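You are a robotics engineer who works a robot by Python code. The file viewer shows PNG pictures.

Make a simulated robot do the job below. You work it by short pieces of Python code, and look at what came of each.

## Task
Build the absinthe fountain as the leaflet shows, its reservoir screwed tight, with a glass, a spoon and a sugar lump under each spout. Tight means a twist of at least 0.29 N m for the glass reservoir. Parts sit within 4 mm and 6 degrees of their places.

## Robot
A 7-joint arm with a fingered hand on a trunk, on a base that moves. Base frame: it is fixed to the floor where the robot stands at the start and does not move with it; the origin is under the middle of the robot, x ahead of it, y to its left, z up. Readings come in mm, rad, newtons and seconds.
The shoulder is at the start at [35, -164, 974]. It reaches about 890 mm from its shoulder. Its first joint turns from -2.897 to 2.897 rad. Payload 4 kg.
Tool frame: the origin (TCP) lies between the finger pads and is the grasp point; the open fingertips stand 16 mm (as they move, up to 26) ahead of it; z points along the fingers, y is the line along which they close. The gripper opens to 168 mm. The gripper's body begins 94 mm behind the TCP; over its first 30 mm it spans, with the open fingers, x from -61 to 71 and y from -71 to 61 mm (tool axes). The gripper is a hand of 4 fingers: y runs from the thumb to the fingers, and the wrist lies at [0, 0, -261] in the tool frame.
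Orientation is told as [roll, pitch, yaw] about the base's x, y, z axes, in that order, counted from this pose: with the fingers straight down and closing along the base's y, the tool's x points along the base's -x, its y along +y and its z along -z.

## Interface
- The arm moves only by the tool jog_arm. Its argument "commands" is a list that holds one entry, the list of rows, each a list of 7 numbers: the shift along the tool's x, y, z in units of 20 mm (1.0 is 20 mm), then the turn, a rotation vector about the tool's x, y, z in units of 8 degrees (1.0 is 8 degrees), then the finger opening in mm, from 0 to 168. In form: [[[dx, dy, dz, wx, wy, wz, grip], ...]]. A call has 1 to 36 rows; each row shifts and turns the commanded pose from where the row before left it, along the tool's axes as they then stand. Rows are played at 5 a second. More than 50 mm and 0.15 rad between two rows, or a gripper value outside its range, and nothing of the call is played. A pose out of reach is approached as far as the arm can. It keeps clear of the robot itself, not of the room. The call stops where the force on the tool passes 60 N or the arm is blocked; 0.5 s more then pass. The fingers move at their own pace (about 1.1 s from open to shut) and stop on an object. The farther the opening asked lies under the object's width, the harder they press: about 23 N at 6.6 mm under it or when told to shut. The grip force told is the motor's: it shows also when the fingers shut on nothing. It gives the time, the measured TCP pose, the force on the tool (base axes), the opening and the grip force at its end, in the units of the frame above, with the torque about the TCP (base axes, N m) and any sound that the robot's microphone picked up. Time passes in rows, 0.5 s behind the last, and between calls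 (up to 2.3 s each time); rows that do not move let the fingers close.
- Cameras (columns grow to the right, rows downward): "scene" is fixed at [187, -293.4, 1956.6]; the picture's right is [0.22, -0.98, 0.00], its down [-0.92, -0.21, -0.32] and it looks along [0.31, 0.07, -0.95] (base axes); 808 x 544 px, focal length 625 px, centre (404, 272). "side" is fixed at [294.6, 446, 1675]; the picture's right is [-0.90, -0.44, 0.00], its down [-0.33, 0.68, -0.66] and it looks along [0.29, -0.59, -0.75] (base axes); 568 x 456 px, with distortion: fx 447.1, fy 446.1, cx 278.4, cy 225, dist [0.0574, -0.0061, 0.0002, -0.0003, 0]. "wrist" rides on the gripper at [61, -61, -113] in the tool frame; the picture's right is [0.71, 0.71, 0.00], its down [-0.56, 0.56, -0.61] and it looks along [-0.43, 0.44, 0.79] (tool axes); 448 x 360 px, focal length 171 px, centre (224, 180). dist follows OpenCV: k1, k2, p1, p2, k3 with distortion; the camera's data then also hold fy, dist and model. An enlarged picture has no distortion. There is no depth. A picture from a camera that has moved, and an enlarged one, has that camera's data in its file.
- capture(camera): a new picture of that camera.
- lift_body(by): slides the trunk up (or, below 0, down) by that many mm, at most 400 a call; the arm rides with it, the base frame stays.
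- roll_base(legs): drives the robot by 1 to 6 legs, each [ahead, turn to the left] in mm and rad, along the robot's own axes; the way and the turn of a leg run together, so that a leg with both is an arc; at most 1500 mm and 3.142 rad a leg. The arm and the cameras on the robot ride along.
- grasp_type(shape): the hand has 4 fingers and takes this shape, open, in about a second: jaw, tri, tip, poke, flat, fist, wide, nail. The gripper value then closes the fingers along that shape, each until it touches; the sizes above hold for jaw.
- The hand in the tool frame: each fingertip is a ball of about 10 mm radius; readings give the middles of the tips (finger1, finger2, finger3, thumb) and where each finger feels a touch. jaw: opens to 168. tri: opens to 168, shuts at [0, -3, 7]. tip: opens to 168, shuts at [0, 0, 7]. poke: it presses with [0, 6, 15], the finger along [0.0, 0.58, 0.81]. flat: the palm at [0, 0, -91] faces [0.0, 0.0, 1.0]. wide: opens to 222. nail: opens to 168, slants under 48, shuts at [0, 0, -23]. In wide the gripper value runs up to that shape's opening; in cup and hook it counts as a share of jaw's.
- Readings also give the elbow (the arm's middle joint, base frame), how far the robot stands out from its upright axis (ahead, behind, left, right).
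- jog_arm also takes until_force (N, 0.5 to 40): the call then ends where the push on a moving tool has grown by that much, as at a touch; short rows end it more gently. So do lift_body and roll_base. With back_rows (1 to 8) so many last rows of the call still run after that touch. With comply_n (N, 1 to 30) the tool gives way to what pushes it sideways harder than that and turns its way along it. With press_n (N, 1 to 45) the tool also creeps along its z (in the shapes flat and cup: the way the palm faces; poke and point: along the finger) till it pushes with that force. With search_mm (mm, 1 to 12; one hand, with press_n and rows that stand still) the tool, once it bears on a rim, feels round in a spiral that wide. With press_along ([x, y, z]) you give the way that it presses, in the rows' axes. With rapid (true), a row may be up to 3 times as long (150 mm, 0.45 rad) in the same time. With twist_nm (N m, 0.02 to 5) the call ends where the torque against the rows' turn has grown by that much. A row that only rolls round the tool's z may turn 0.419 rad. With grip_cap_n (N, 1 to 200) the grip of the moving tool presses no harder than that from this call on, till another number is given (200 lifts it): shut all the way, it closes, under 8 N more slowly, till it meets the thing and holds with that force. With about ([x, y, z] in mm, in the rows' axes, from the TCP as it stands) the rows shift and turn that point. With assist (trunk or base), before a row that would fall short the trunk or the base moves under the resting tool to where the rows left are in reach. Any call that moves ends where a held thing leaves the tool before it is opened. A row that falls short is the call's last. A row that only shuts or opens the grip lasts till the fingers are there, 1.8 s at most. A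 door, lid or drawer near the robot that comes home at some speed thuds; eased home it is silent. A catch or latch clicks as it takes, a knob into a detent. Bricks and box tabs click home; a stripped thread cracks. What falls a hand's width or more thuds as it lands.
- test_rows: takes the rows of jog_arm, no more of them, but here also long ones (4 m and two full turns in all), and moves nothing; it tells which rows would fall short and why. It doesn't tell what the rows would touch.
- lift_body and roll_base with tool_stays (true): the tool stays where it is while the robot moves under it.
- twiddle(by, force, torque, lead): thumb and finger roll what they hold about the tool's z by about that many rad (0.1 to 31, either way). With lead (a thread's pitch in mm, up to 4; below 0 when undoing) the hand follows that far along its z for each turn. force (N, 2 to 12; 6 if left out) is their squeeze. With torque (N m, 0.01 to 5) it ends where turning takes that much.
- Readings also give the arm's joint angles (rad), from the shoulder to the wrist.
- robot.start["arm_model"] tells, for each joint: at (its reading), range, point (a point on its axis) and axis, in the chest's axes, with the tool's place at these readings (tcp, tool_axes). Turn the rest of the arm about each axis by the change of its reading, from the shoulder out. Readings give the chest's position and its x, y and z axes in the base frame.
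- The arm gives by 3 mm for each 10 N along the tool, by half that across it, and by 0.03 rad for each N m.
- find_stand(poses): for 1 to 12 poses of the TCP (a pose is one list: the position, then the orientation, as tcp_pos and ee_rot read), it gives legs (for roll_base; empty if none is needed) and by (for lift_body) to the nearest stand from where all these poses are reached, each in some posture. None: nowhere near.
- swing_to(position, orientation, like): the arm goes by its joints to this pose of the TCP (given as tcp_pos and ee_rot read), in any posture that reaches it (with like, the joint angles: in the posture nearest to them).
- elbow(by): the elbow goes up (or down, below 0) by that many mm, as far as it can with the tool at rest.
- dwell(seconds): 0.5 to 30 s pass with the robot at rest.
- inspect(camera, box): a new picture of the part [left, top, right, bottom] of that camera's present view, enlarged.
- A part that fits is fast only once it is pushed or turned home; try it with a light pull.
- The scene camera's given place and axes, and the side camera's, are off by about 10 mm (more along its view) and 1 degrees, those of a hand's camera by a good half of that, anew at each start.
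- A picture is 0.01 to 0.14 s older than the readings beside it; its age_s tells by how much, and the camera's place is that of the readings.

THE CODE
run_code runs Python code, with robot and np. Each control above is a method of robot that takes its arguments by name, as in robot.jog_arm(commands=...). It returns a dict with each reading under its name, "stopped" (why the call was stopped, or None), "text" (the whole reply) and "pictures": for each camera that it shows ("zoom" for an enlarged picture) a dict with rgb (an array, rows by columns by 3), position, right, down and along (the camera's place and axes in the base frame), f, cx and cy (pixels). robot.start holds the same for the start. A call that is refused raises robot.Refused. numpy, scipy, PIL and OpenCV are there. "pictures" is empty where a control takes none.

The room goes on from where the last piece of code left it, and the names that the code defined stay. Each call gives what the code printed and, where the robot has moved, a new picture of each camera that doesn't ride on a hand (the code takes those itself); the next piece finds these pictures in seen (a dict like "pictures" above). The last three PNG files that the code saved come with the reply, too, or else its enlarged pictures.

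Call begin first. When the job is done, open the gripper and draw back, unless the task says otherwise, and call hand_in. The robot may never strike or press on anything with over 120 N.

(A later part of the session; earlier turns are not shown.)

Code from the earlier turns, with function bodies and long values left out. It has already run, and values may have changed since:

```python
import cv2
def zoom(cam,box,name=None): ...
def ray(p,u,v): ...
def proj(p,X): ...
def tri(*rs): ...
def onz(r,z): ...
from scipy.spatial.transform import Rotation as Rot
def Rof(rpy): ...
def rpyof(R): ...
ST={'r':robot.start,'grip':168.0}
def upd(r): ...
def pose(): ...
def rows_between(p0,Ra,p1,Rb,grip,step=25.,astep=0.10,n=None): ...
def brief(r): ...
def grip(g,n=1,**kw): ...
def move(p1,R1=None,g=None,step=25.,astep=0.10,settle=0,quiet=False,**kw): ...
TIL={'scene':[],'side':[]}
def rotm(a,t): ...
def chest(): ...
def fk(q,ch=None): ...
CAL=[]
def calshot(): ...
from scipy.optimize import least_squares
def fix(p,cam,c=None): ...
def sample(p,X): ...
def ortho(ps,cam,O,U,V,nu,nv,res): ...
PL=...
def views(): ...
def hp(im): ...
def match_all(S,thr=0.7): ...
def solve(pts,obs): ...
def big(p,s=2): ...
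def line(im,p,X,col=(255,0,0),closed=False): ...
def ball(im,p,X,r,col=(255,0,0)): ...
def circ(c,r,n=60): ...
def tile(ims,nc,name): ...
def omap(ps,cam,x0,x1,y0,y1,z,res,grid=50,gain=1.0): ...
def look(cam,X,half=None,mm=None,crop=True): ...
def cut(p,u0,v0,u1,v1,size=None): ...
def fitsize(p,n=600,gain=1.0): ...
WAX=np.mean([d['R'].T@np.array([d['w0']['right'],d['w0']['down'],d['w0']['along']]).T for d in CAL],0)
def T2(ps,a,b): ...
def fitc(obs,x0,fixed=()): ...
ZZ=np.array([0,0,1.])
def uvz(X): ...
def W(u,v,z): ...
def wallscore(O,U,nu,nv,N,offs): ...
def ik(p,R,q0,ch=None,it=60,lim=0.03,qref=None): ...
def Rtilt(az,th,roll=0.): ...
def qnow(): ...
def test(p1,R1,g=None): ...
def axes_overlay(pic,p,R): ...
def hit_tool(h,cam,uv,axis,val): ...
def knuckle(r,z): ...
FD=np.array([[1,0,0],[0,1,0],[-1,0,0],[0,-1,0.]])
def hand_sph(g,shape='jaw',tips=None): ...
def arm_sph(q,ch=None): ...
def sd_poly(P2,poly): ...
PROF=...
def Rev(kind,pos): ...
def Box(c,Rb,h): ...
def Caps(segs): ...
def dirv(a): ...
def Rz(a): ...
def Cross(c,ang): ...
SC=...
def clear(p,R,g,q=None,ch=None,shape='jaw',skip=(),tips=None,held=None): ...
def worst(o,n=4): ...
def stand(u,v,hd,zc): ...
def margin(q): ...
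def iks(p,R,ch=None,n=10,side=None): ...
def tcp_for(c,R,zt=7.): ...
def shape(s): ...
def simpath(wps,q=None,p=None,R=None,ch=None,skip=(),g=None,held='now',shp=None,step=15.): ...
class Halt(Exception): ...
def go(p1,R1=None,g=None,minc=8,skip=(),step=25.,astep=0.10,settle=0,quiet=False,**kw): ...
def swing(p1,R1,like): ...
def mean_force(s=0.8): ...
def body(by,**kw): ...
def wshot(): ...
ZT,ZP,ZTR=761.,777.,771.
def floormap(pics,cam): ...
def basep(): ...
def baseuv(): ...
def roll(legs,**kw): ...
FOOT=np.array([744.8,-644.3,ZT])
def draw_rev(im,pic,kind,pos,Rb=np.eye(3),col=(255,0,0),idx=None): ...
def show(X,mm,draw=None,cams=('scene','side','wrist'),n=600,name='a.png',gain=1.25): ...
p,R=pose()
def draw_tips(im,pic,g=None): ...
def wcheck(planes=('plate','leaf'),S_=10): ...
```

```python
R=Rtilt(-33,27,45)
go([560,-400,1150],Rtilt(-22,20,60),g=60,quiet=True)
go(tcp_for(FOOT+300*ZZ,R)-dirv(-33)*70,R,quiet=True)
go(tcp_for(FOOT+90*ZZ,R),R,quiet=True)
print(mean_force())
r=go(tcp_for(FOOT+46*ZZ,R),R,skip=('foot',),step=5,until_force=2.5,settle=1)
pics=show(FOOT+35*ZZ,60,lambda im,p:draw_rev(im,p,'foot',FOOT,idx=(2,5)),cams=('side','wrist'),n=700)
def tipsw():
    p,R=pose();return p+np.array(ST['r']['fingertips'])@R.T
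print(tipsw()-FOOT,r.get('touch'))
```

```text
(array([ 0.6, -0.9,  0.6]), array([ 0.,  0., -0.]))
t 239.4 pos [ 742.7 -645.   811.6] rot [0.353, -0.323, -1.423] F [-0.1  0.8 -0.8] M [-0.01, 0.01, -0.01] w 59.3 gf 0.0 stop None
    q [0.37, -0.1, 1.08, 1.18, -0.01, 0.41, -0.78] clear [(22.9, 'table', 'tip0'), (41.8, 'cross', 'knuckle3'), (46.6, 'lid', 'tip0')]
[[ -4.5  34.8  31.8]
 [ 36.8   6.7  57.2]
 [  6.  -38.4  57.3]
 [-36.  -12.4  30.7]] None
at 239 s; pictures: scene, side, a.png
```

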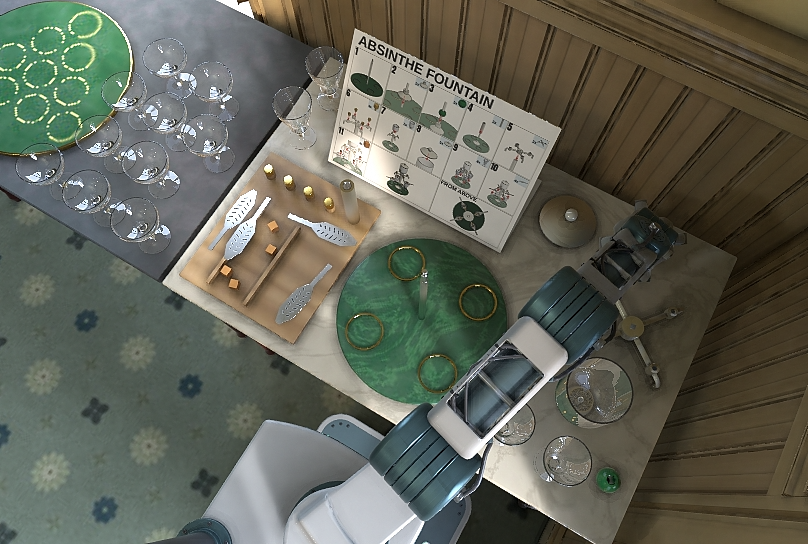

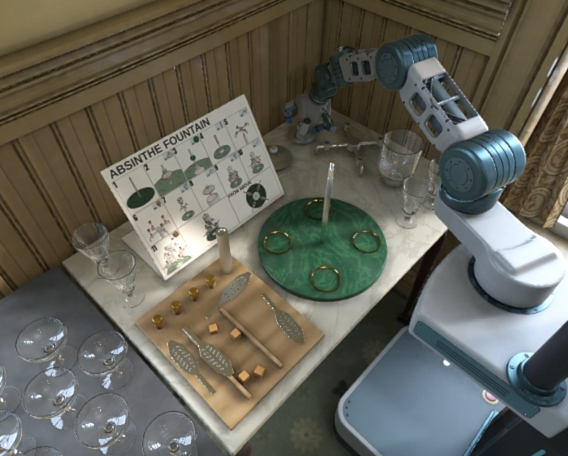

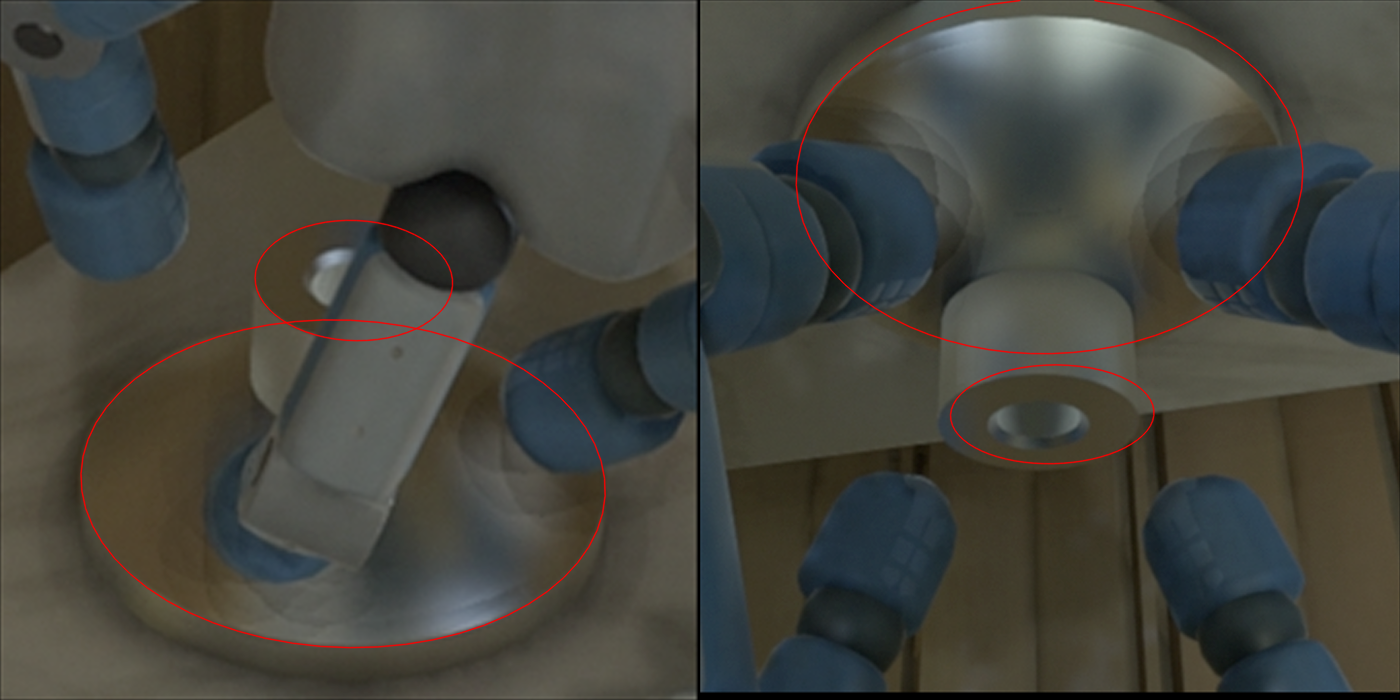

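```python
p,R=pose();print(p,ST['r']['fingertips'])
def dd(im,pic):
    draw_rev(im,pic,'foot',FOOT,idx=(2,5))
    for t in (FD*39.2+7*ZZ): ball(im,pic,p+R@np.array(t),10,(255,255,0))
    line(im,pic,np.array([p+R[:,2]*60,p-R[:,2]*60]),(0,255,0))
pics=show(FOOT+35*ZZ,70,dd,cams=('wrist',),n=900)
raw=robot.capture(camera='wrist')['pictures']['wrist'];print(R.T@(raw['position']-p),np.round(R.T@raw['along'],4).tolist())
print(fk(qnow())[0])
```

```text
[ 742.7 -645.   811.6] [[39.6, 0.4, 7.2], [-0.6, 39.5, 7.3], [-38.6, 0.3, 6.3], [0.1, -40.3, 7.5]]
[  62.   -59.3 -115.1] [-0.4346, 0.4335, 0.7895]
[ 743.4 -641.2  810.4]
at 239 s; pictures: a.png
```

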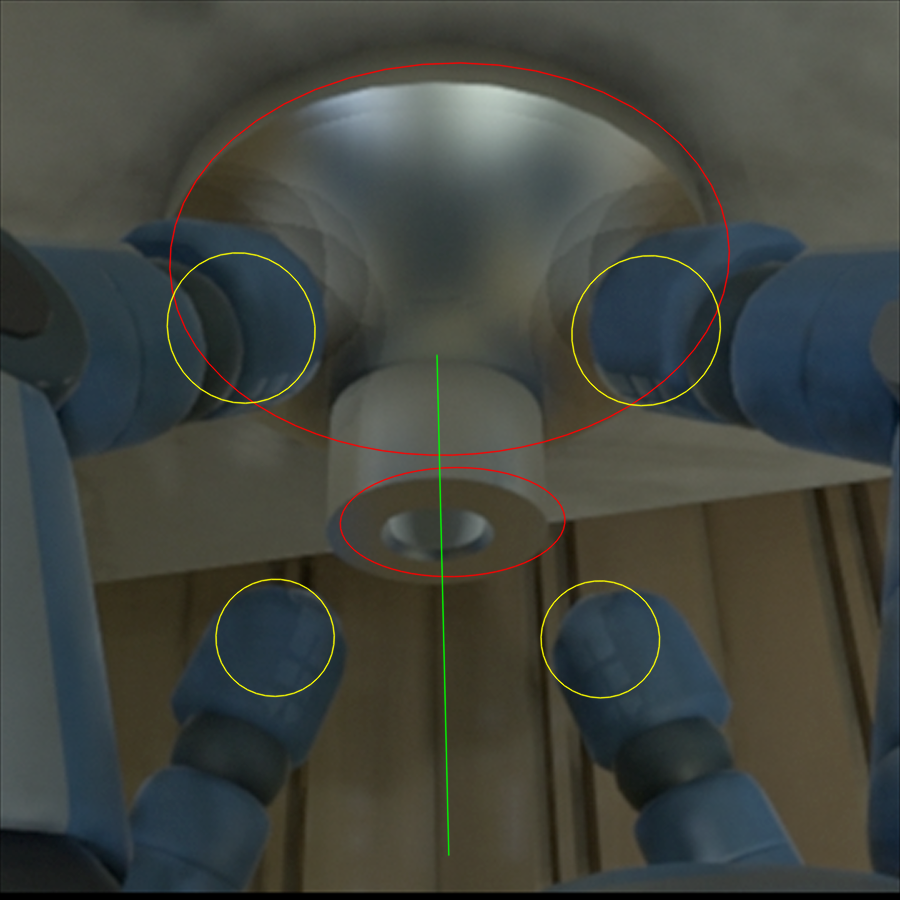

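```python
a=np.array([d['R'].T@(d['w0']['position']-d['p']) for d in CAL]);print(a.mean(0),a.std(0).round(2).tolist())
print(np.array([Rot.from_matrix(d['R'].T@np.array([d['w0']['right'],d['w0']['down'],d['w0']['along']]).T@WAX.T).as_rotvec() for d in CAL]).std(0).round(4).tolist())
L=[]
for k in range(10):
    s=1 if k%2==0 else -1
    up=R.T@np.array([0,0,4.*s])/20
    r=upd(robot.jog_arm(commands=[[[*map(float,up),0,0,0,60.],[0,0,0,0,0,0,60.]]]))
    c=robot.capture(camera='wrist')['pictures']['wrist'];Rm=Rof(r['ee_rot'])
    Rc=np.array([c['right'],c['down'],c['along']]).T@WAX.T
    L.append(np.r_[np.array(r['tcp_pos']),fk(qnow())[0],c['position']-Rc@a.mean(0),np.array(r['ee_rot'])*1000]-np.r_[np.tile([742,-642,811+(4 if s>0 else 0)],3),350,-323,-1420])
L=np.array(L);print(L);print(L.mean(0));print(L.std(0).round(2).tolist())
```

```text
[  60.9  -60.8 -113.5] [1.11, 0.95, 0.83]
[0.0014, 0.0009, 0.0012]
[[ 0.9 -0.8  0.8  1.8  0.5 -0.1  1.1  0.6 -0.9  3.   0.  -3. ]
 [ 1.7 -1.3  1.   1.3 -0.7  0.2  2.2 -0.3  0.1  3.   0.  -3. ]
 [-0.9 -1.8  0.2 -0.3  0.1 -0.9  0.8 -0.   0.2  3.   0.  -3. ]
 [ 0.9 -0.9  1.4  0.7 -0.2 -0.5  0.9 -0.6  1.4  3.   0.  -3. ]
 [ 0.9  0.1  1.2  1.  -0.4  0.4  0.4 -0.4  1.2  3.   0.  -3. ]
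 [ 0.1 -1.4  0.8  1.3 -0.7  0.3  0.1 -0.1  1.5  3.   0.  -3. ]
 [ 0.5 -0.5 -0.4  0.4 -0.1 -0.7 -0.2 -2.   0.7  3.   0.  -3. ]
 [-0.5 -2.   1.4  1.  -0.5 -0.1  1.  -0.8  0.7  3.   0.  -3. ]
 [ 0.3 -1.8  0.4  1.2 -0.6 -0.1  1.3 -0.8  0.7  3.   0.  -3. ]
 [-0.4 -2.5 -0.5  0.5 -1.6 -0.8  0.2 -0.9  0.   3.   0.  -3. ]]
[ 0.3 -1.3  0.6  0.9 -0.4 -0.2  0.8 -0.5  0.6  3.   0.  -3. ]
[0.75, 0.74, 0.65, 0.56, 0.54, 0.46, 0.66, 0.63, 0.67, 0.0, 0.0, 0.0]
at 245 s; pictures: scene, side
```

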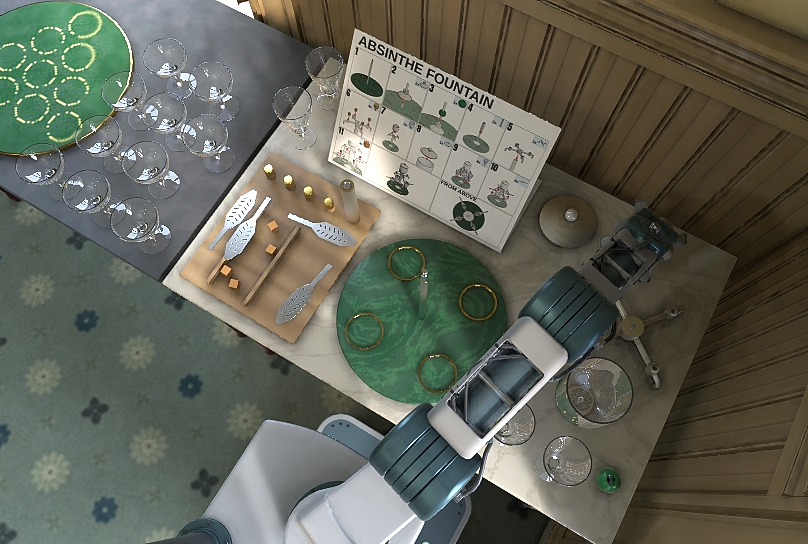

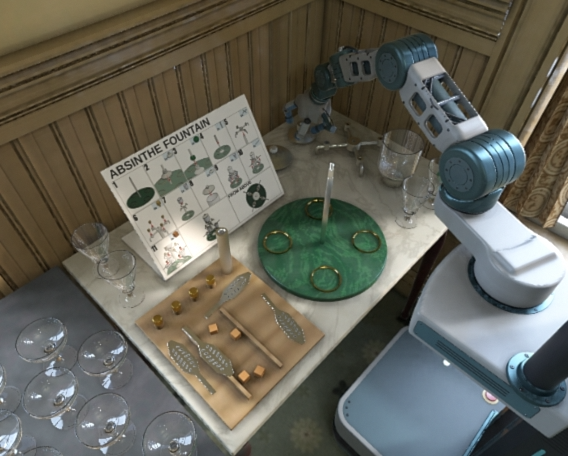

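```python
WPOS=np.array([60.85,-60.85,-113.5]);U_,_,V_=np.linalg.svd(WAX);WAX=U_@V_
ST['pe']=np.array([742.6,-642.7,811.3]);ST['Re']=Rof(ST['r']['ee_rot']);ST['var']=0.1;ST['rvar']=0.002**2
def meas():
    r=ST['r'];pf,Rf,_,_=fk(qnow());pm=np.array(r['tcp_pos'],float);Rm=Rof(r['ee_rot'])
    return 0.6*pm+0.4*pf,Rm@Rot.from_rotvec(0.4*Rot.from_matrix(Rm.T@Rf).as_rotvec()).as_matrix()
def upd(r,pred=None):
    old=ST['r'];ST['r']=r;pm,Rm=meas()
    same=np.allclose(old['tcp_pos'],r['tcp_pos'],atol=0.01)
    if pred is None and same: return r
    if pred is None or r['stopped'] or np.linalg.norm(pm-pred[0])>3.0:
        ST['pe'],ST['Re'],ST['var'],ST['rvar']=pm,Rm,0.4,0.0025**2;return r
    d=np.linalg.norm(pred[0]-ST['pe']);a=np.linalg.norm(Rot.from_matrix(ST['Re'].T@pred[1]).as_rotvec())
    v=ST['var']+(0.004*d)**2+(0.8*a)**2+0.01;k=0 if same else v/(v+0.4)
    ST['pe']=pred[0]+k*(pm-pred[0]);ST['var']=v*(1-k)
    er=Rot.from_matrix(pred[1].T@Rm).as_rotvec()
    v=ST['rvar']+(1.5e-5*d)**2+(0.004*a)**2+1e-8;k=0 if old['ee_rot']==r['ee_rot'] else v/(v+0.0025**2)
    if np.linalg.norm(er)>0.012: k=1;v=0.0025**2/1e-3
    ST['Re']=pred[1]@Rot.from_rotvec(k*er).as_matrix();ST['rvar']=max(v*(1-k),1e-7) if k<1 else 0.0025**2
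    return r
def pose(): return ST['pe'].copy(),ST['Re'].copy()
def jog(rows,**kw):
    p,R=pose()
    for w in rows:
        p=p+R@np.array(w[:3])*20;R=R@Rot.from_rotvec(np.radians(np.array(w[3:6])*8)).as_matrix()
    ST['grip']=rows[-1][6]
    return upd(robot.jog_arm(commands=[[[float(x) for x in w] for w in rows]],**kw),(p,R))
def move(p1,R1=None,g=None,step=25.,astep=0.10,settle=0,quiet=False,**kw):
    p,R=pose()
    if R1 is None: R1=R
    if g is None: g=ST['grip']
    rows=rows_between(p,R,np.array(p1,float),R1,g,step,astep)+[[0,0,0,0,0,0,float(g)]]*settle
    for i in range(0,len(rows),36):
        r=jog(rows[i:i+36],**kw)
        if r['stopped']: break
    if not quiet: brief(r)
    return r
def grip(g,n=1,**kw): return jog([[0,0,0,0,0,0,float(g)]]*n,**kw)
def brief(r):
    print('t',r['time_s'],'pos',pose()[0],'rot',np.round(r['ee_rot'],3).tolist(),'F',np.array(r['force']),'M',r['moment'],'w',r['grip_width'],'gf',r['grip_force'],'stop',(r['stopped'] or '')[:60])
_zoom0=zoom
def zoom(cam,box,name=None):
    p=_zoom0(cam,box,name)
    if cam=='wrist':
        pp,R=pose();p['position']=pp+R@WPOS;p['right'],p['down'],p['along']=(R@WAX).T
    return p
FOOT2=FOOT+dirv(-33-90)*2.3+dirv(-33)*0.5
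R=Rtilt(-33,27,45)
go(tcp_for(FOOT2+45.5*ZZ,R),R,skip=('foot',),step=2)
r=grip(46,2,grip_cap_n=8);brief(r);print(r.get('touch'))
r=grip(0,3,grip_cap_n=20);brief(r);print(r.get('touch'),r['fingertips']);print(tipsw()-FOOT2)
pics=show(FOOT+35*ZZ,60,lambda im,p:draw_rev(im,p,'foot',FOOT2 if p['f']<1500 else FOOT,idx=(2,5)),cams=('side','wrist'),n=700)
```

```text
t 245.7 pos [ 741.3 -644.9  812.7] rot [0.344, -0.332, -1.42] F [-0.5 -0.4 -0.7] M [0.0, 0.0, 0.0] w 59.3 gf 0.1 stop 
    q [0.37, -0.1, 1.08, 1.18, 0.0, 0.41, -0.79] clear [(22.4, 'table', 'tip0'), (42.9, 'cross', 'knuckle3'), (48.4, 'lid', 'tip0')]
t 246.8 pos [ 741.4 -644.9  812.6] rot [0.344, -0.332, -1.42] F [-0.1 -0.1  0.4] M [0.02, 0.03, 0.0] w 44.0 gf 0.0 stop 
None
t 248.8 pos [ 741.4 -645.   813. ] rot [0.351, -0.337, -1.42] F [-1.6  1.   5.3] M [-0.06, -0.16, 0.03] w 30.0 gf 19.9 stop 
[[16.2, 0.2, 7.0], [-1.6, 16.6, 12.9], [-16.7, 1.7, 12.2], [0.0, -15.4, 7.2]] [[22.3, 0.0, 5.1], [-0.2, 18.5, 2.9], [-16.8, 0.2, 4.1], [0.0, -21.3, 4.1]]
[[ -3.7  21.1  40.2]
 [ 15.5   5.2  55.5]
 [  1.6 -15.2  53.9]
 [-20.4  -4.9  41.5]]
at 249 s; pictures: scene, side, a.png
```

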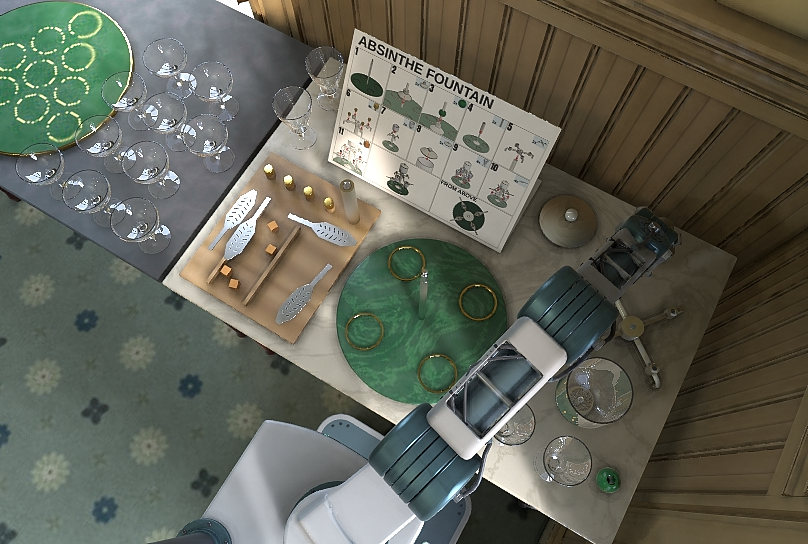

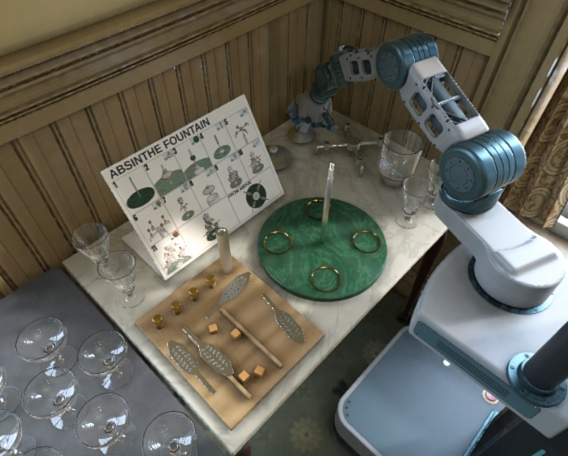

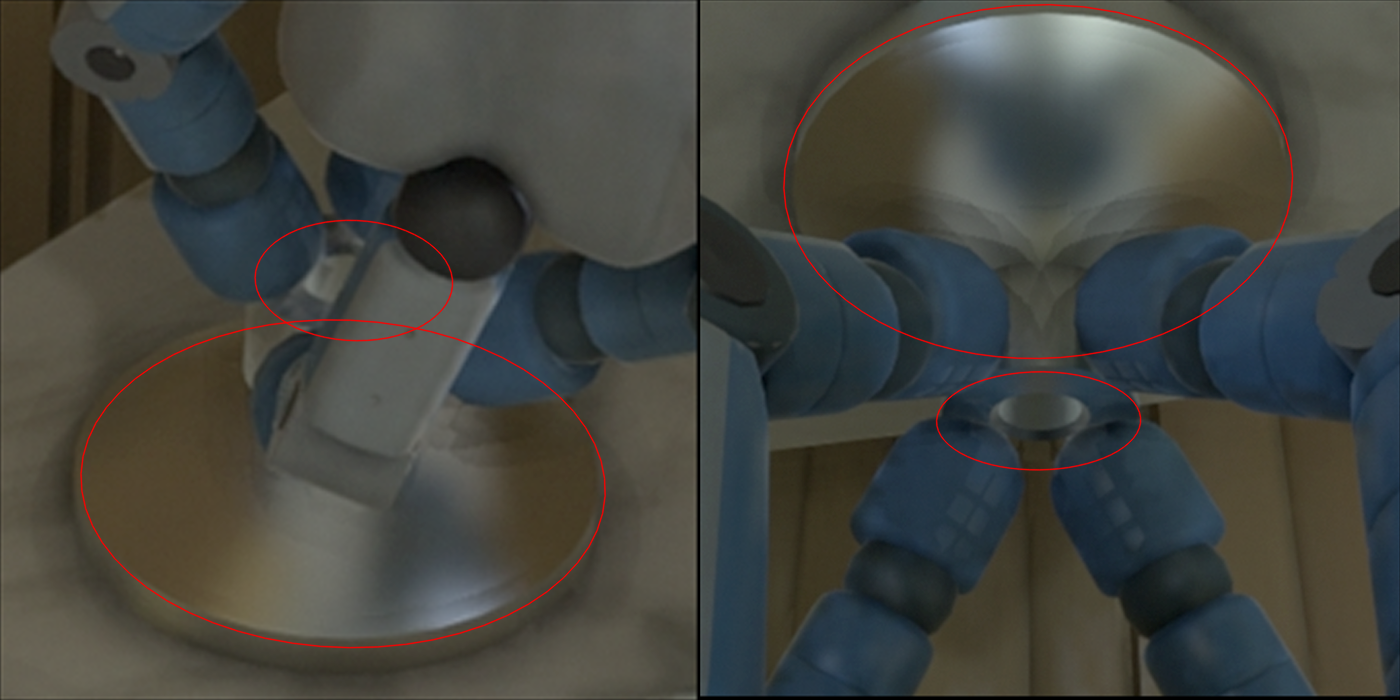

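```python
r=grip(46,2)
FOOT2=FOOT2+dirv(-33)*1.2
r=go(tcp_for(FOOT2+40.5*ZZ,R),R,skip=('foot',),step=1,until_force=2.5,settle=1);print(r.get('touch'),tipsw()-FOOT2)
r=grip(0,3,grip_cap_n=15);brief(r);print(r.get('touch'),r['fingertips']);print(tipsw()-FOOT2)
pics=show(FOOT+35*ZZ,60,lambda im,p:draw_rev(im,p,'foot',FOOT2 if p['f']<1500 else FOOT,idx=(2,5)),cams=('side','wrist'),n=700)
```

```text
t 252.1 pos [ 742.3 -645.6  807.8] rot [0.34, -0.327, -1.419] F [ 0.2  0.3 -0.2] M [0.02, -0.01, 0.0] w 46.3 gf 0.1 stop 
    q [0.36, -0.09, 1.1, 1.16, 0.0, 0.42, -0.79] clear [(19.6, 'table', 'tip0'), (42.2, 'cross', 'knuckle3'), (50.9, 'lid', 'dist0')]
None [[ -4.4  30.9  30.4]
 [ 27.8   7.7  51.9]
 [  4.5 -30.5  50.5]
 [-29.3  -8.6  30.9]]
t 253.5 pos [ 742.2 -645.5  808.1] rot [0.341, -0.325, -1.418] F [-1.6  2.4  5.4] M [0.17, 0.09, 0.04] w 27.0 gf 5.4 stop 
[[21.7, -4.8, 18.4], [-1.2, 21.0, 9.3], [-21.9, 1.3, 9.2], [0.9, -14.0, 9.9]] [[22.0, 0.1, 7.8], [-0.7, 29.8, 6.5], [-29.6, 0.2, 8.1], [-0.6, -21.3, 6.4]]
[[ -2.9  20.3  33.1]
 [ 27.    6.8  51. ]
 [  4.7 -28.   49.4]
 [-19.7  -5.8  34.8]]
at 253 s; pictures: scene, side, a.png
```

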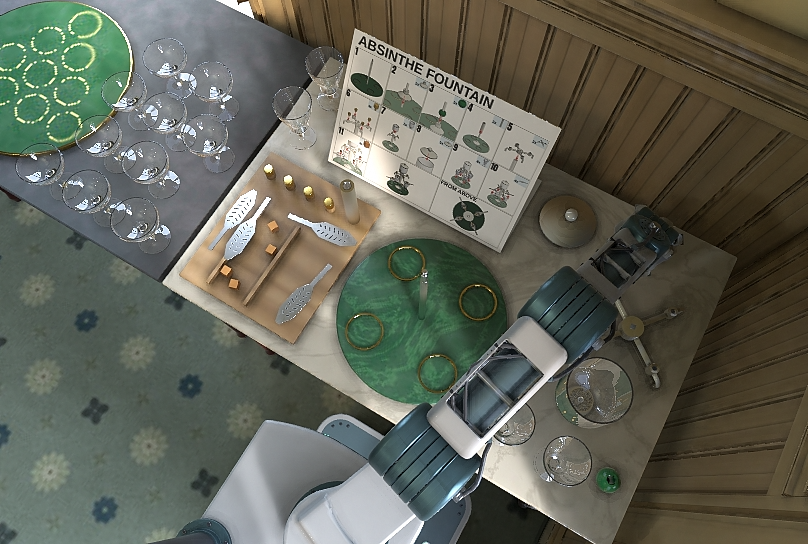

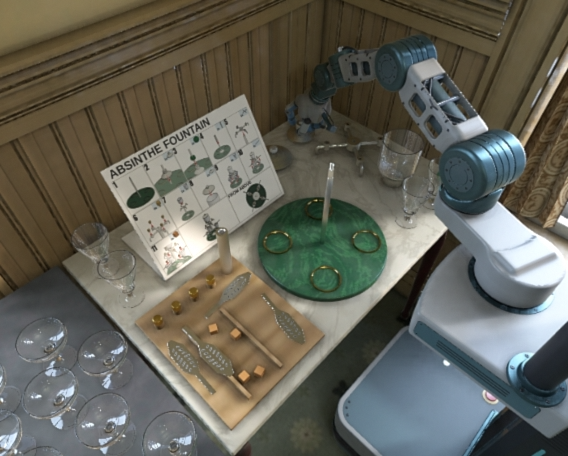

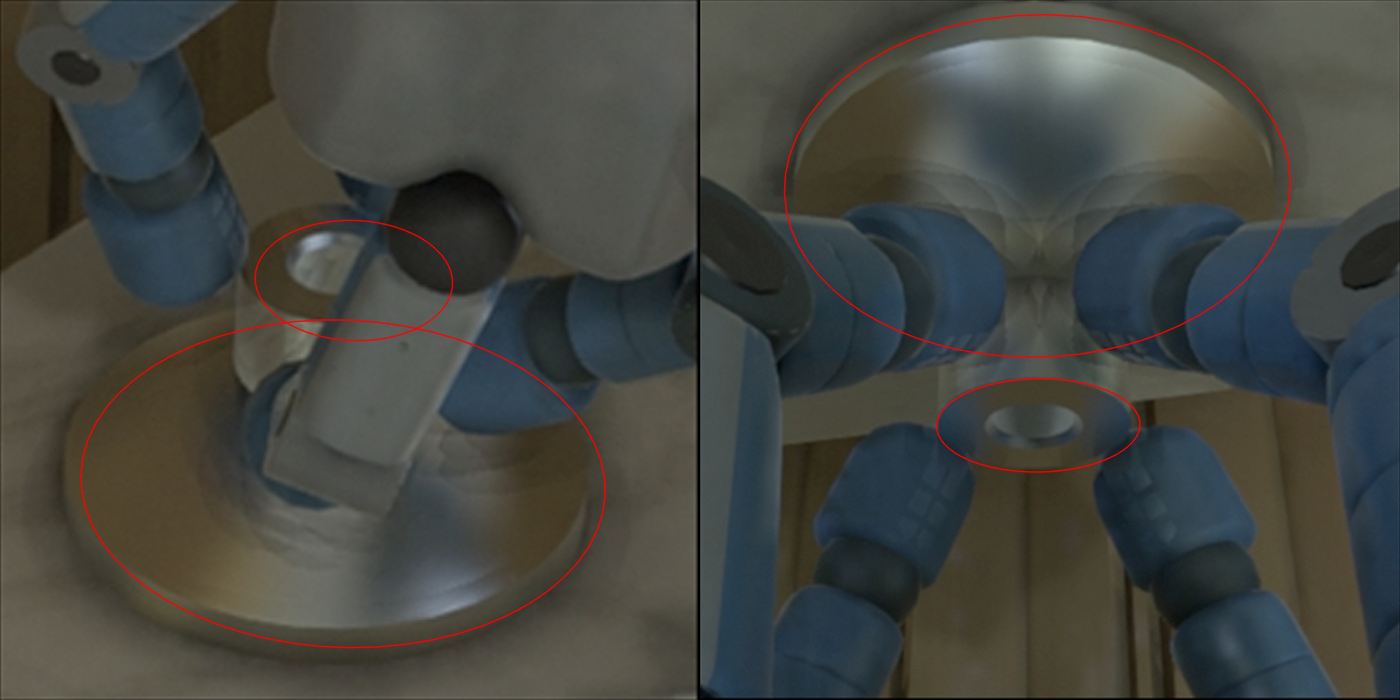

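```python
r=grip(0,4,grip_cap_n=15);brief(r);print(r.get('touch'),r['fingertips'])
p,R=pose()
r=move(p+12*ZZ,R,step=3,settle=3);print(r.get('touch'),r['fingertips'],mean_force())
pics=show(FOOT+45*ZZ,65,None,cams=('side','wrist'),n=700)
```

```text
t 254.4 pos [ 742.2 -645.4  808.4] rot [0.342, -0.328, -1.42] F [-1.   1.8  4.6] M [0.09, -0.03, -0.01] w 27.8 gf 15.1 stop 
[[14.7, -2.4, 11.2], [-0.6, 21.7, 9.4], [-21.4, 0.7, 8.3], [0.2, -13.4, 7.8]] [[18.7, -0.1, 5.8], [0.0, 26.7, 6.0], [-28.1, -0.4, 6.5], [-0.1, -18.7, 5.4]]
t 255.9 pos [ 742.3 -645.5  820.2] rot [0.338, -0.327, -1.417] F [ 0.6  0.3 -2.7] M [0.02, 0.01, 0.02] w 25.5 gf 14.3 stop 
[[9.7, 2.3, 8.5], [-2.2, 21.4, 14.5], [-21.4, 2.2, 14.7], [-3.5, -9.7, 7.2]] [[16.0, -0.2, 4.2], [-0.1, 21.7, 5.5], [-22.0, -0.3, 4.9], [0.1, -15.4, 4.4]] (array([ 0.2, -0.9, -3. ]), array([0., 0., 0.]))
at 257 s; pictures: scene, side, a.png
```

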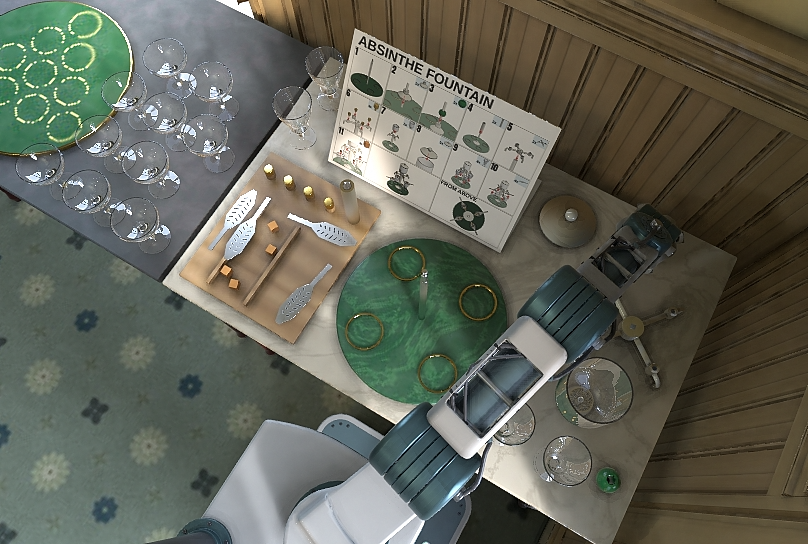

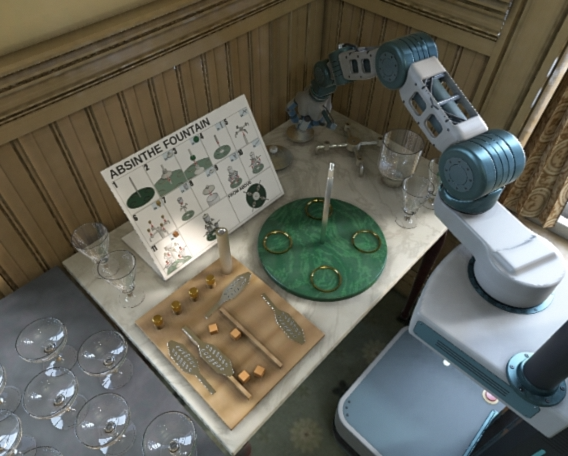

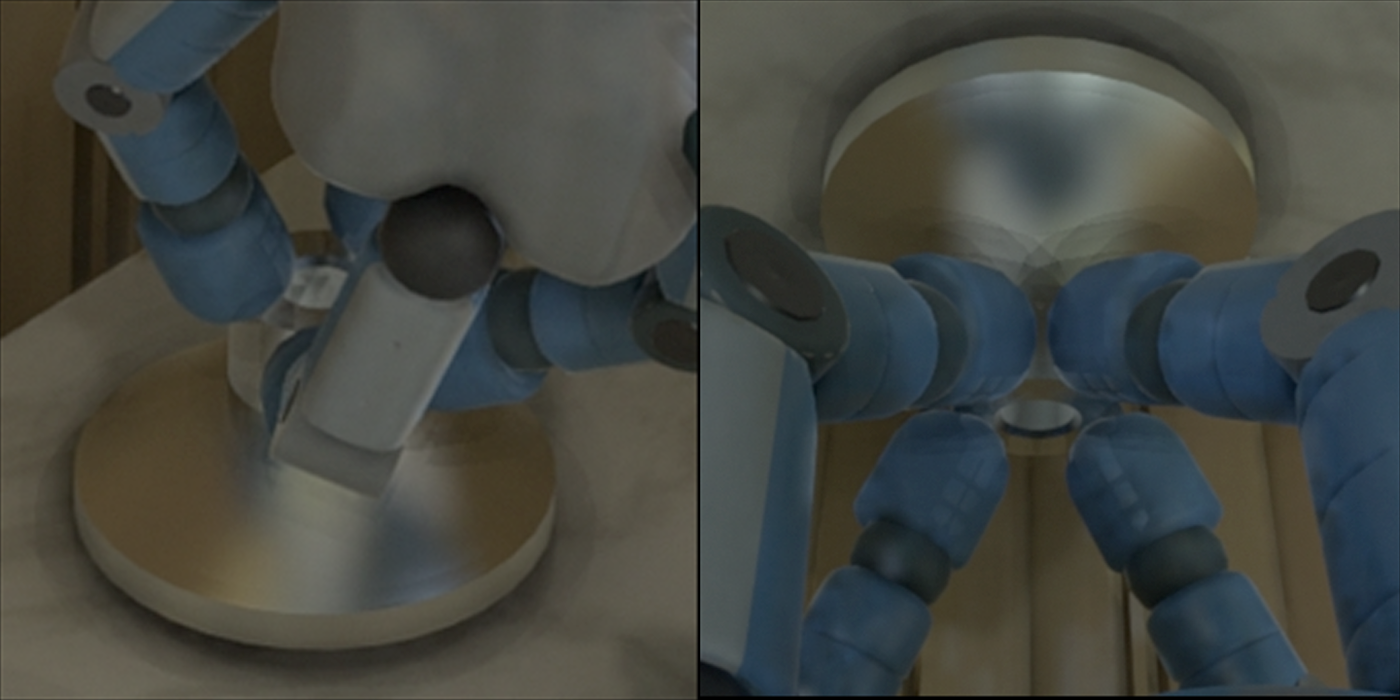

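```python
def Rtl(a): return Rot.from_rotvec([a[0],a[1],0]).as_matrix()
def fitrev(obs,x0,free=(0,1,2,3,4),prior=None):
    """obs: [(pic,r,z,[(u,v)..])]; x=(x,y,z,rx,ry) of the body's base; r=0: a point on the axis"""
    x0=np.array(x0,float);free=list(free)
    def f(y):
        x=x0.copy();x[free]=y;Rb=Rtl(x[3:]);out=[]
        for pic,r_,z,l in obs:
            sc=((x[:3]-pic['position'])@pic['along'])/pic['f']
            if r_==0:
                for uv in l: out+=list((proj(pic,x[:3]+Rb[:,2]*z)[0]-uv)*sc)
                continue
            c=proj(pic,x[:3]+circ([0,0,z],r_,181)@Rb.T);a=c[:-1];e=c[1:]-a
            for uv in l:
                w=np.array(uv)-a;t=np.clip((w*e).sum(1)/(e*e).sum(1),0,1);d=np.linalg.norm(w-t[:,None]*e,axis=1);i=d.argmin()
                out.append((e[i,0]*w[i,1]-e[i,1]*w[i,0])/np.linalg.norm(e[i])*sc)
        if prior is not None: out+=list((x-x0)*np.array(prior))
        return np.array(out)
    s=least_squares(f,x0[free],x_scale=np.array([1,1,1,.02,.02])[free]);x=x0.copy();x[free]=s.x
    return x,round(float(np.abs(s.fun).max()),2)
a,b=pics
x,e=fitrev([(a,45.6,7.7,[(75,470),(555,480),(315,612),(150,575),(480,582)]),(a,0,50,[(315,283)]),(b,45.6,7.7,[(122,215),(555,210),(335,71),(180,120),(500,122)]),(b,0,50,[(338,418)])],[*FOOT2[:2],ZT+8,0,0])
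ax=Rtl(x[3:])[:,2];print(x[:3],e,'lean fwd',np.degrees(ax@dirv(-33)).round(1),'left',np.degrees(ax@dirv(57)).round(1))
r=upd(robot.dwell(seconds=6));print(r['fingertips'],r['force'],r.get('touch'))
pics=show(FOOT+45*ZZ,65,lambda im,p:draw_rev(im,p,'foot',x[:3],Rtl(x[3:]),idx=(2,5)),cams=('side','wrist'),n=700)
```

```text
[ 754.3 -653.   762.2] 1.44 lean fwd 2.4 left 0.3
[[16.0, -0.2, 4.2], [-0.1, 21.7, 5.5], [-22.0, -0.3, 4.9], [0.1, -15.4, 4.4]] [0.3, -0.4, -2.6] [[10.7, 2.3, 7.6], [-1.7, 20.8, 15.1], [-21.6, 1.7, 14.9], [-3.0, -10.2, 7.0]]
at 263 s; pictures: scene, side, a.png
```

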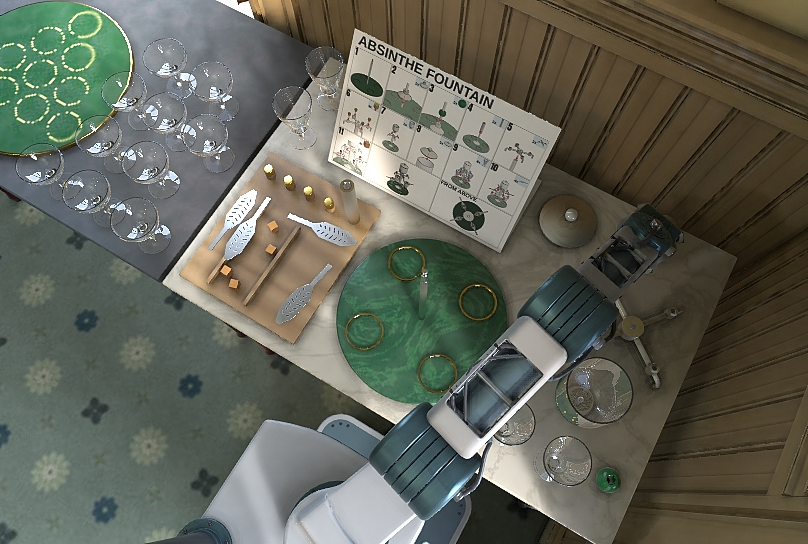

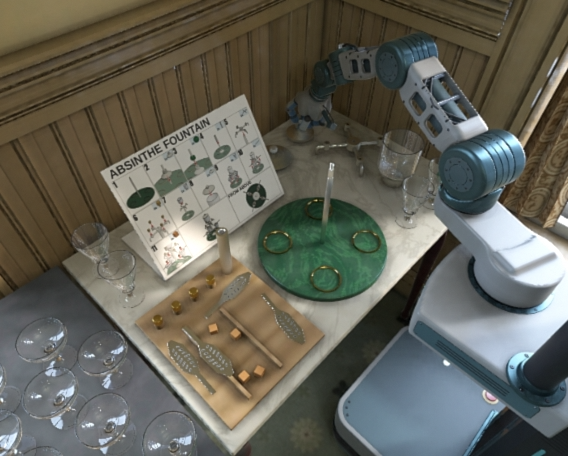

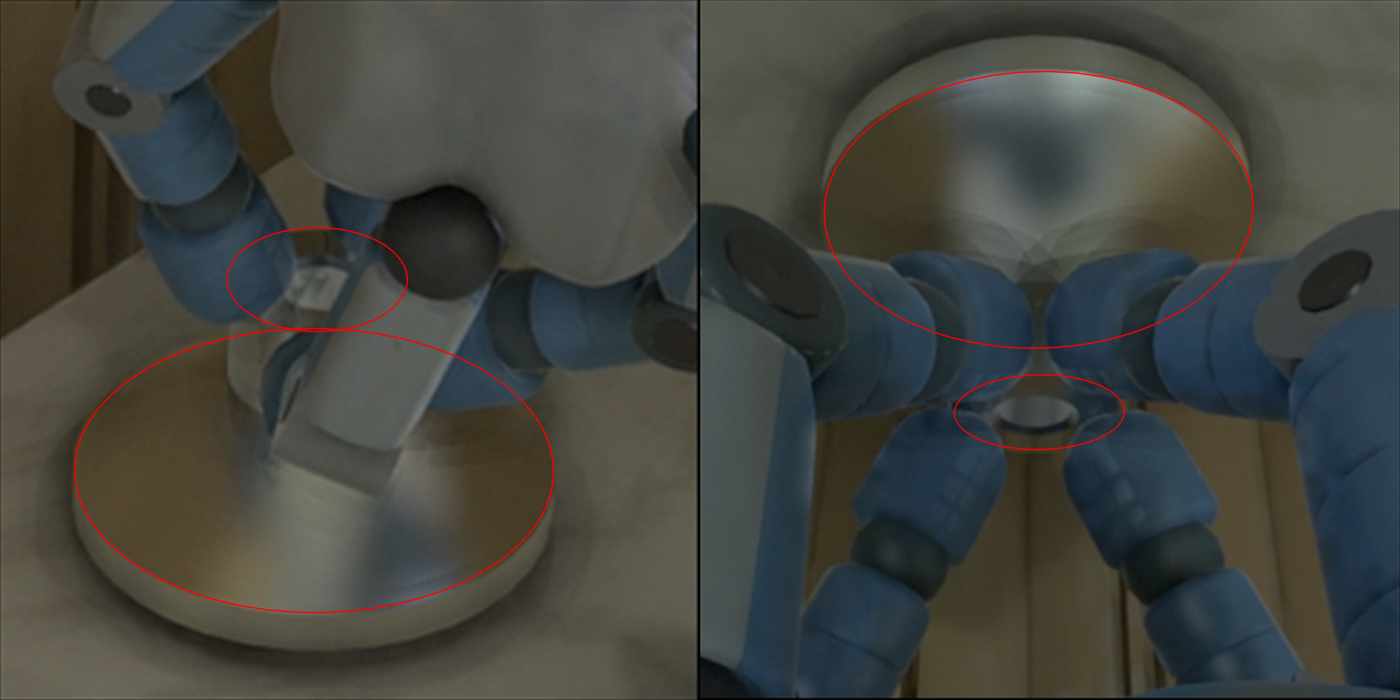

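```python
p,R=pose()
r=move(p-8*ZZ,R,step=0.7,until_force=2.5)
r=grip(70,2);brief(r)
p,R=pose()
go(p+90*ZZ-dirv(-33)*30,R,skip=('foot',),step=10)
go(p+230*ZZ-dirv(-33)*60+dirv(57)*130,Rtilt(-25,40,45))
pics=show([753,-650,ZT+25],60,None,cams=('scene','side'),n=600)
```

```text
t 265.3 pos [ 741.9 -645.4  814.6] rot [0.342, -0.332, -1.419] F [-0.4  0.1  0.9] M [-0.1, -0.08, -0.01] w 25.4 gf 15.0 stop stopped in row 11: the force on the tool changed by as much 
t 266.7 pos [ 742.6 -645.4  815.4] rot [0.339, -0.327, -1.417] F [-0.6 -0.3  0.3] M [0.0, 0.0, 0.04] w 70.4 gf 0.0 stop 
t 269.1 pos [ 717.3 -629.3  905.1] rot [0.339, -0.327, -1.417] F [-0.3 -0.3 -0.1] M [0.02, -0.01, -0.01] w 70.4 gf 0.0 stop 
    q [0.38, -0.11, 0.77, 1.4, 0.0, 0.5, -0.79] clear [(36.0, 'table', 'tip0'), (50.7, 'cross', 'knuckle3'), (52.9, 'lid', 'tip0')]
t 271.2 pos [ 764. -505. 1046.] rot [0.533, -0.463, -1.357] F [-0.3  0.8 -0.5] M [-0.03, 0.0, 0.01] w 70.4 gf 0.1 stop 
    q [0.26, -0.22, 0.35, 1.67, 0.06, 0.43, -0.74] clear [(55.8, 'leaflet', 'tip0'), (85.2, 'foot', 'tip3'), (87.5, 'g1', 'link1')]
at 271 s; pictures: scene, side, a.png
```

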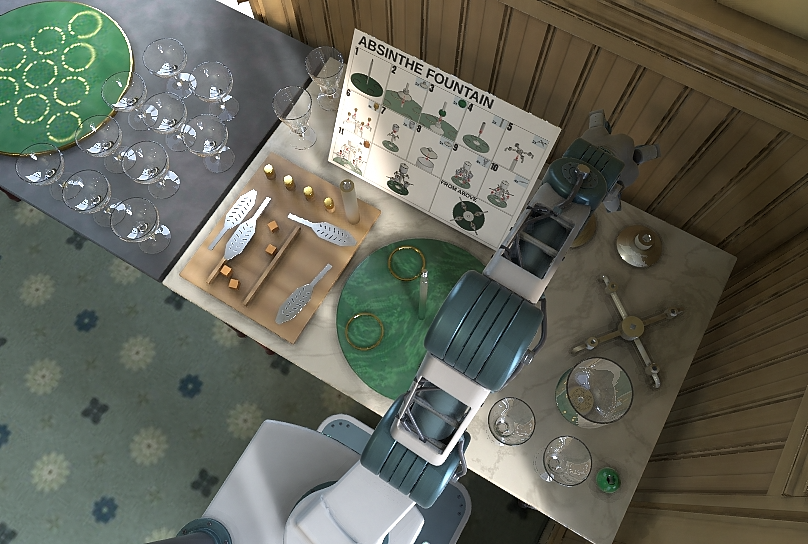

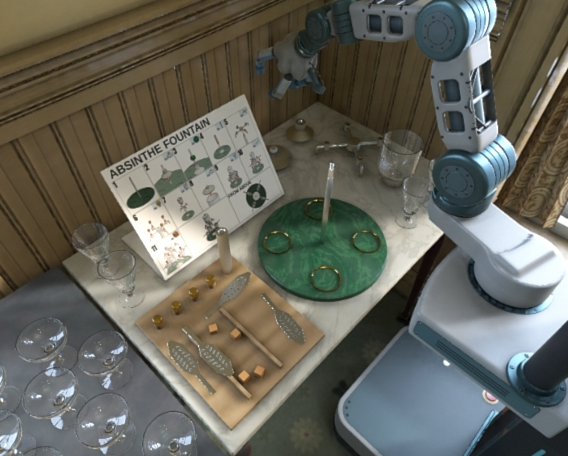

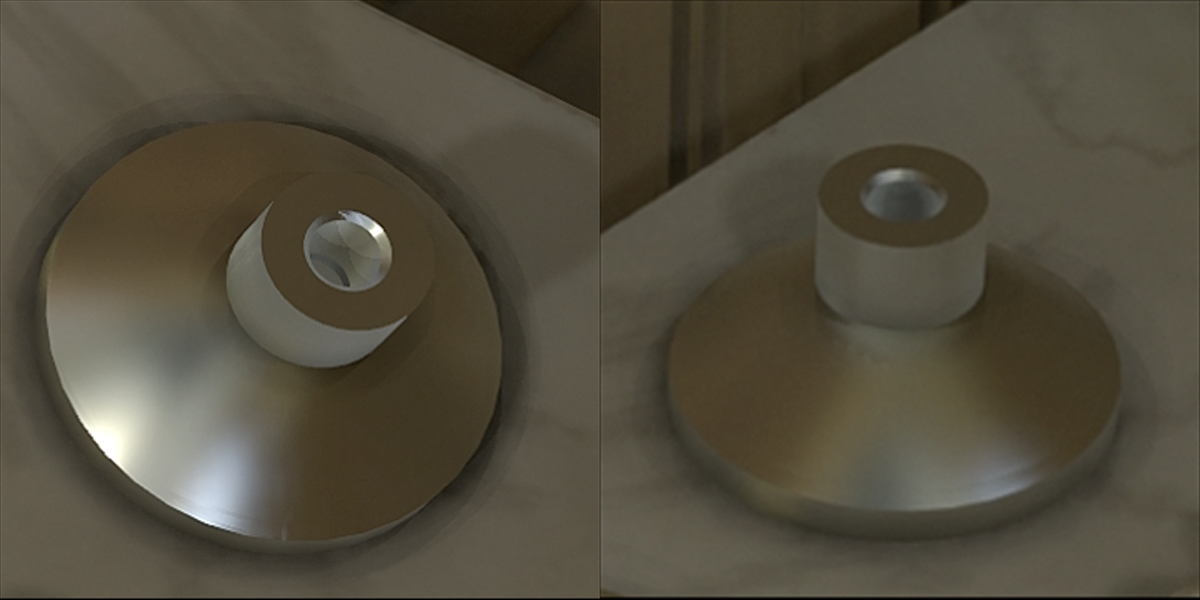

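```python
X,e=T2(pics,(348,251),(303,195));print(X,e)
FOOT=np.array([X[0],X[1],ZT]);SC['foot']=Rev('foot',FOOT)
def pinch_tcp(c,R,r,zt=6.5):
    """TCP that puts the middle between finger1 and thumb (tips at radius r) on c"""
    return np.array(c,float)-R@np.array([r/2,-r/2,zt])
R=Rtilt(-33,45,45)
FOOT2=FOOT+dirv(-123)*2.0
go(pinch_tcp(FOOT2+130*ZZ,R,36),R,g=72)
go(pinch_tcp(FOOT2+80*ZZ,R,36),R,step=15)
r=go(pinch_tcp(FOOT2+41*ZZ,R,36),R,skip=('foot',),step=5,until_force=2.5,settle=1);print(r.get('touch'),tipsw()-FOOT2)
def dd(im,pic):
    draw_rev(im,pic,'foot',FOOT2 if pic['f']<1500 else FOOT,idx=(2,5));draw_tips(im,pic)
pics=show(FOOT+35*ZZ,60,dd,cams=('side','wrist'),n=700)
```

```text
[ 753.9 -650.6  810.6] 0.15
t 273.5 pos [ 764.1 -659.   914.4] rot [0.617, -0.521, -1.528] F [-0.2 -0.2 -0.5] M [0.0, -0.04, -0.01] w 73.0 gf 0.1 stop 
    q [0.38, -0.11, 0.81, 1.48, -0.01, 0.06, -0.79] clear [(43.7, 'wallB', 'tip1'), (60.2, 'leaflet', 'tip0'), (65.6, 'foot', 'tip0')]
t 274.8 pos [ 764.3 -659.7  863.9] rot [0.619, -0.529, -1.536] F [-0.4  0.3 -0.2] M [0.0, 0.03, 0.0] w 73.0 gf 0.0 stop 
    q [0.38, -0.11, 0.93, 1.46, 0.0, -0.04, -0.79] clear [(17.9, 'foot', 'tip0'), (43.4, 'wallB', 'tip1'), (62.1, 'cross', 'cam')]
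t 276.8 pos [ 764.3 -659.4  824.3] rot [0.619, -0.529, -1.536] F [-0.4  0.   0. ] M [-0.02, 0.0, 0.0] w 73.0 gf 0.0 stop 
    q [0.37, -0.1, 1.04, 1.42, 0.0, -0.11, -0.79] clear [(25.1, 'table', 'tip0'), (25.4, 'cross', 'cam'), (43.2, 'wallB', 'tip1')]
None [[ 13.6  29.   36.3]
 [ 51.9   5.5  80.8]
 [ 16.6 -48.5  81.6]
 [-21.  -24.7  35.6]]
at 277 s; pictures: scene, side, a.png
```

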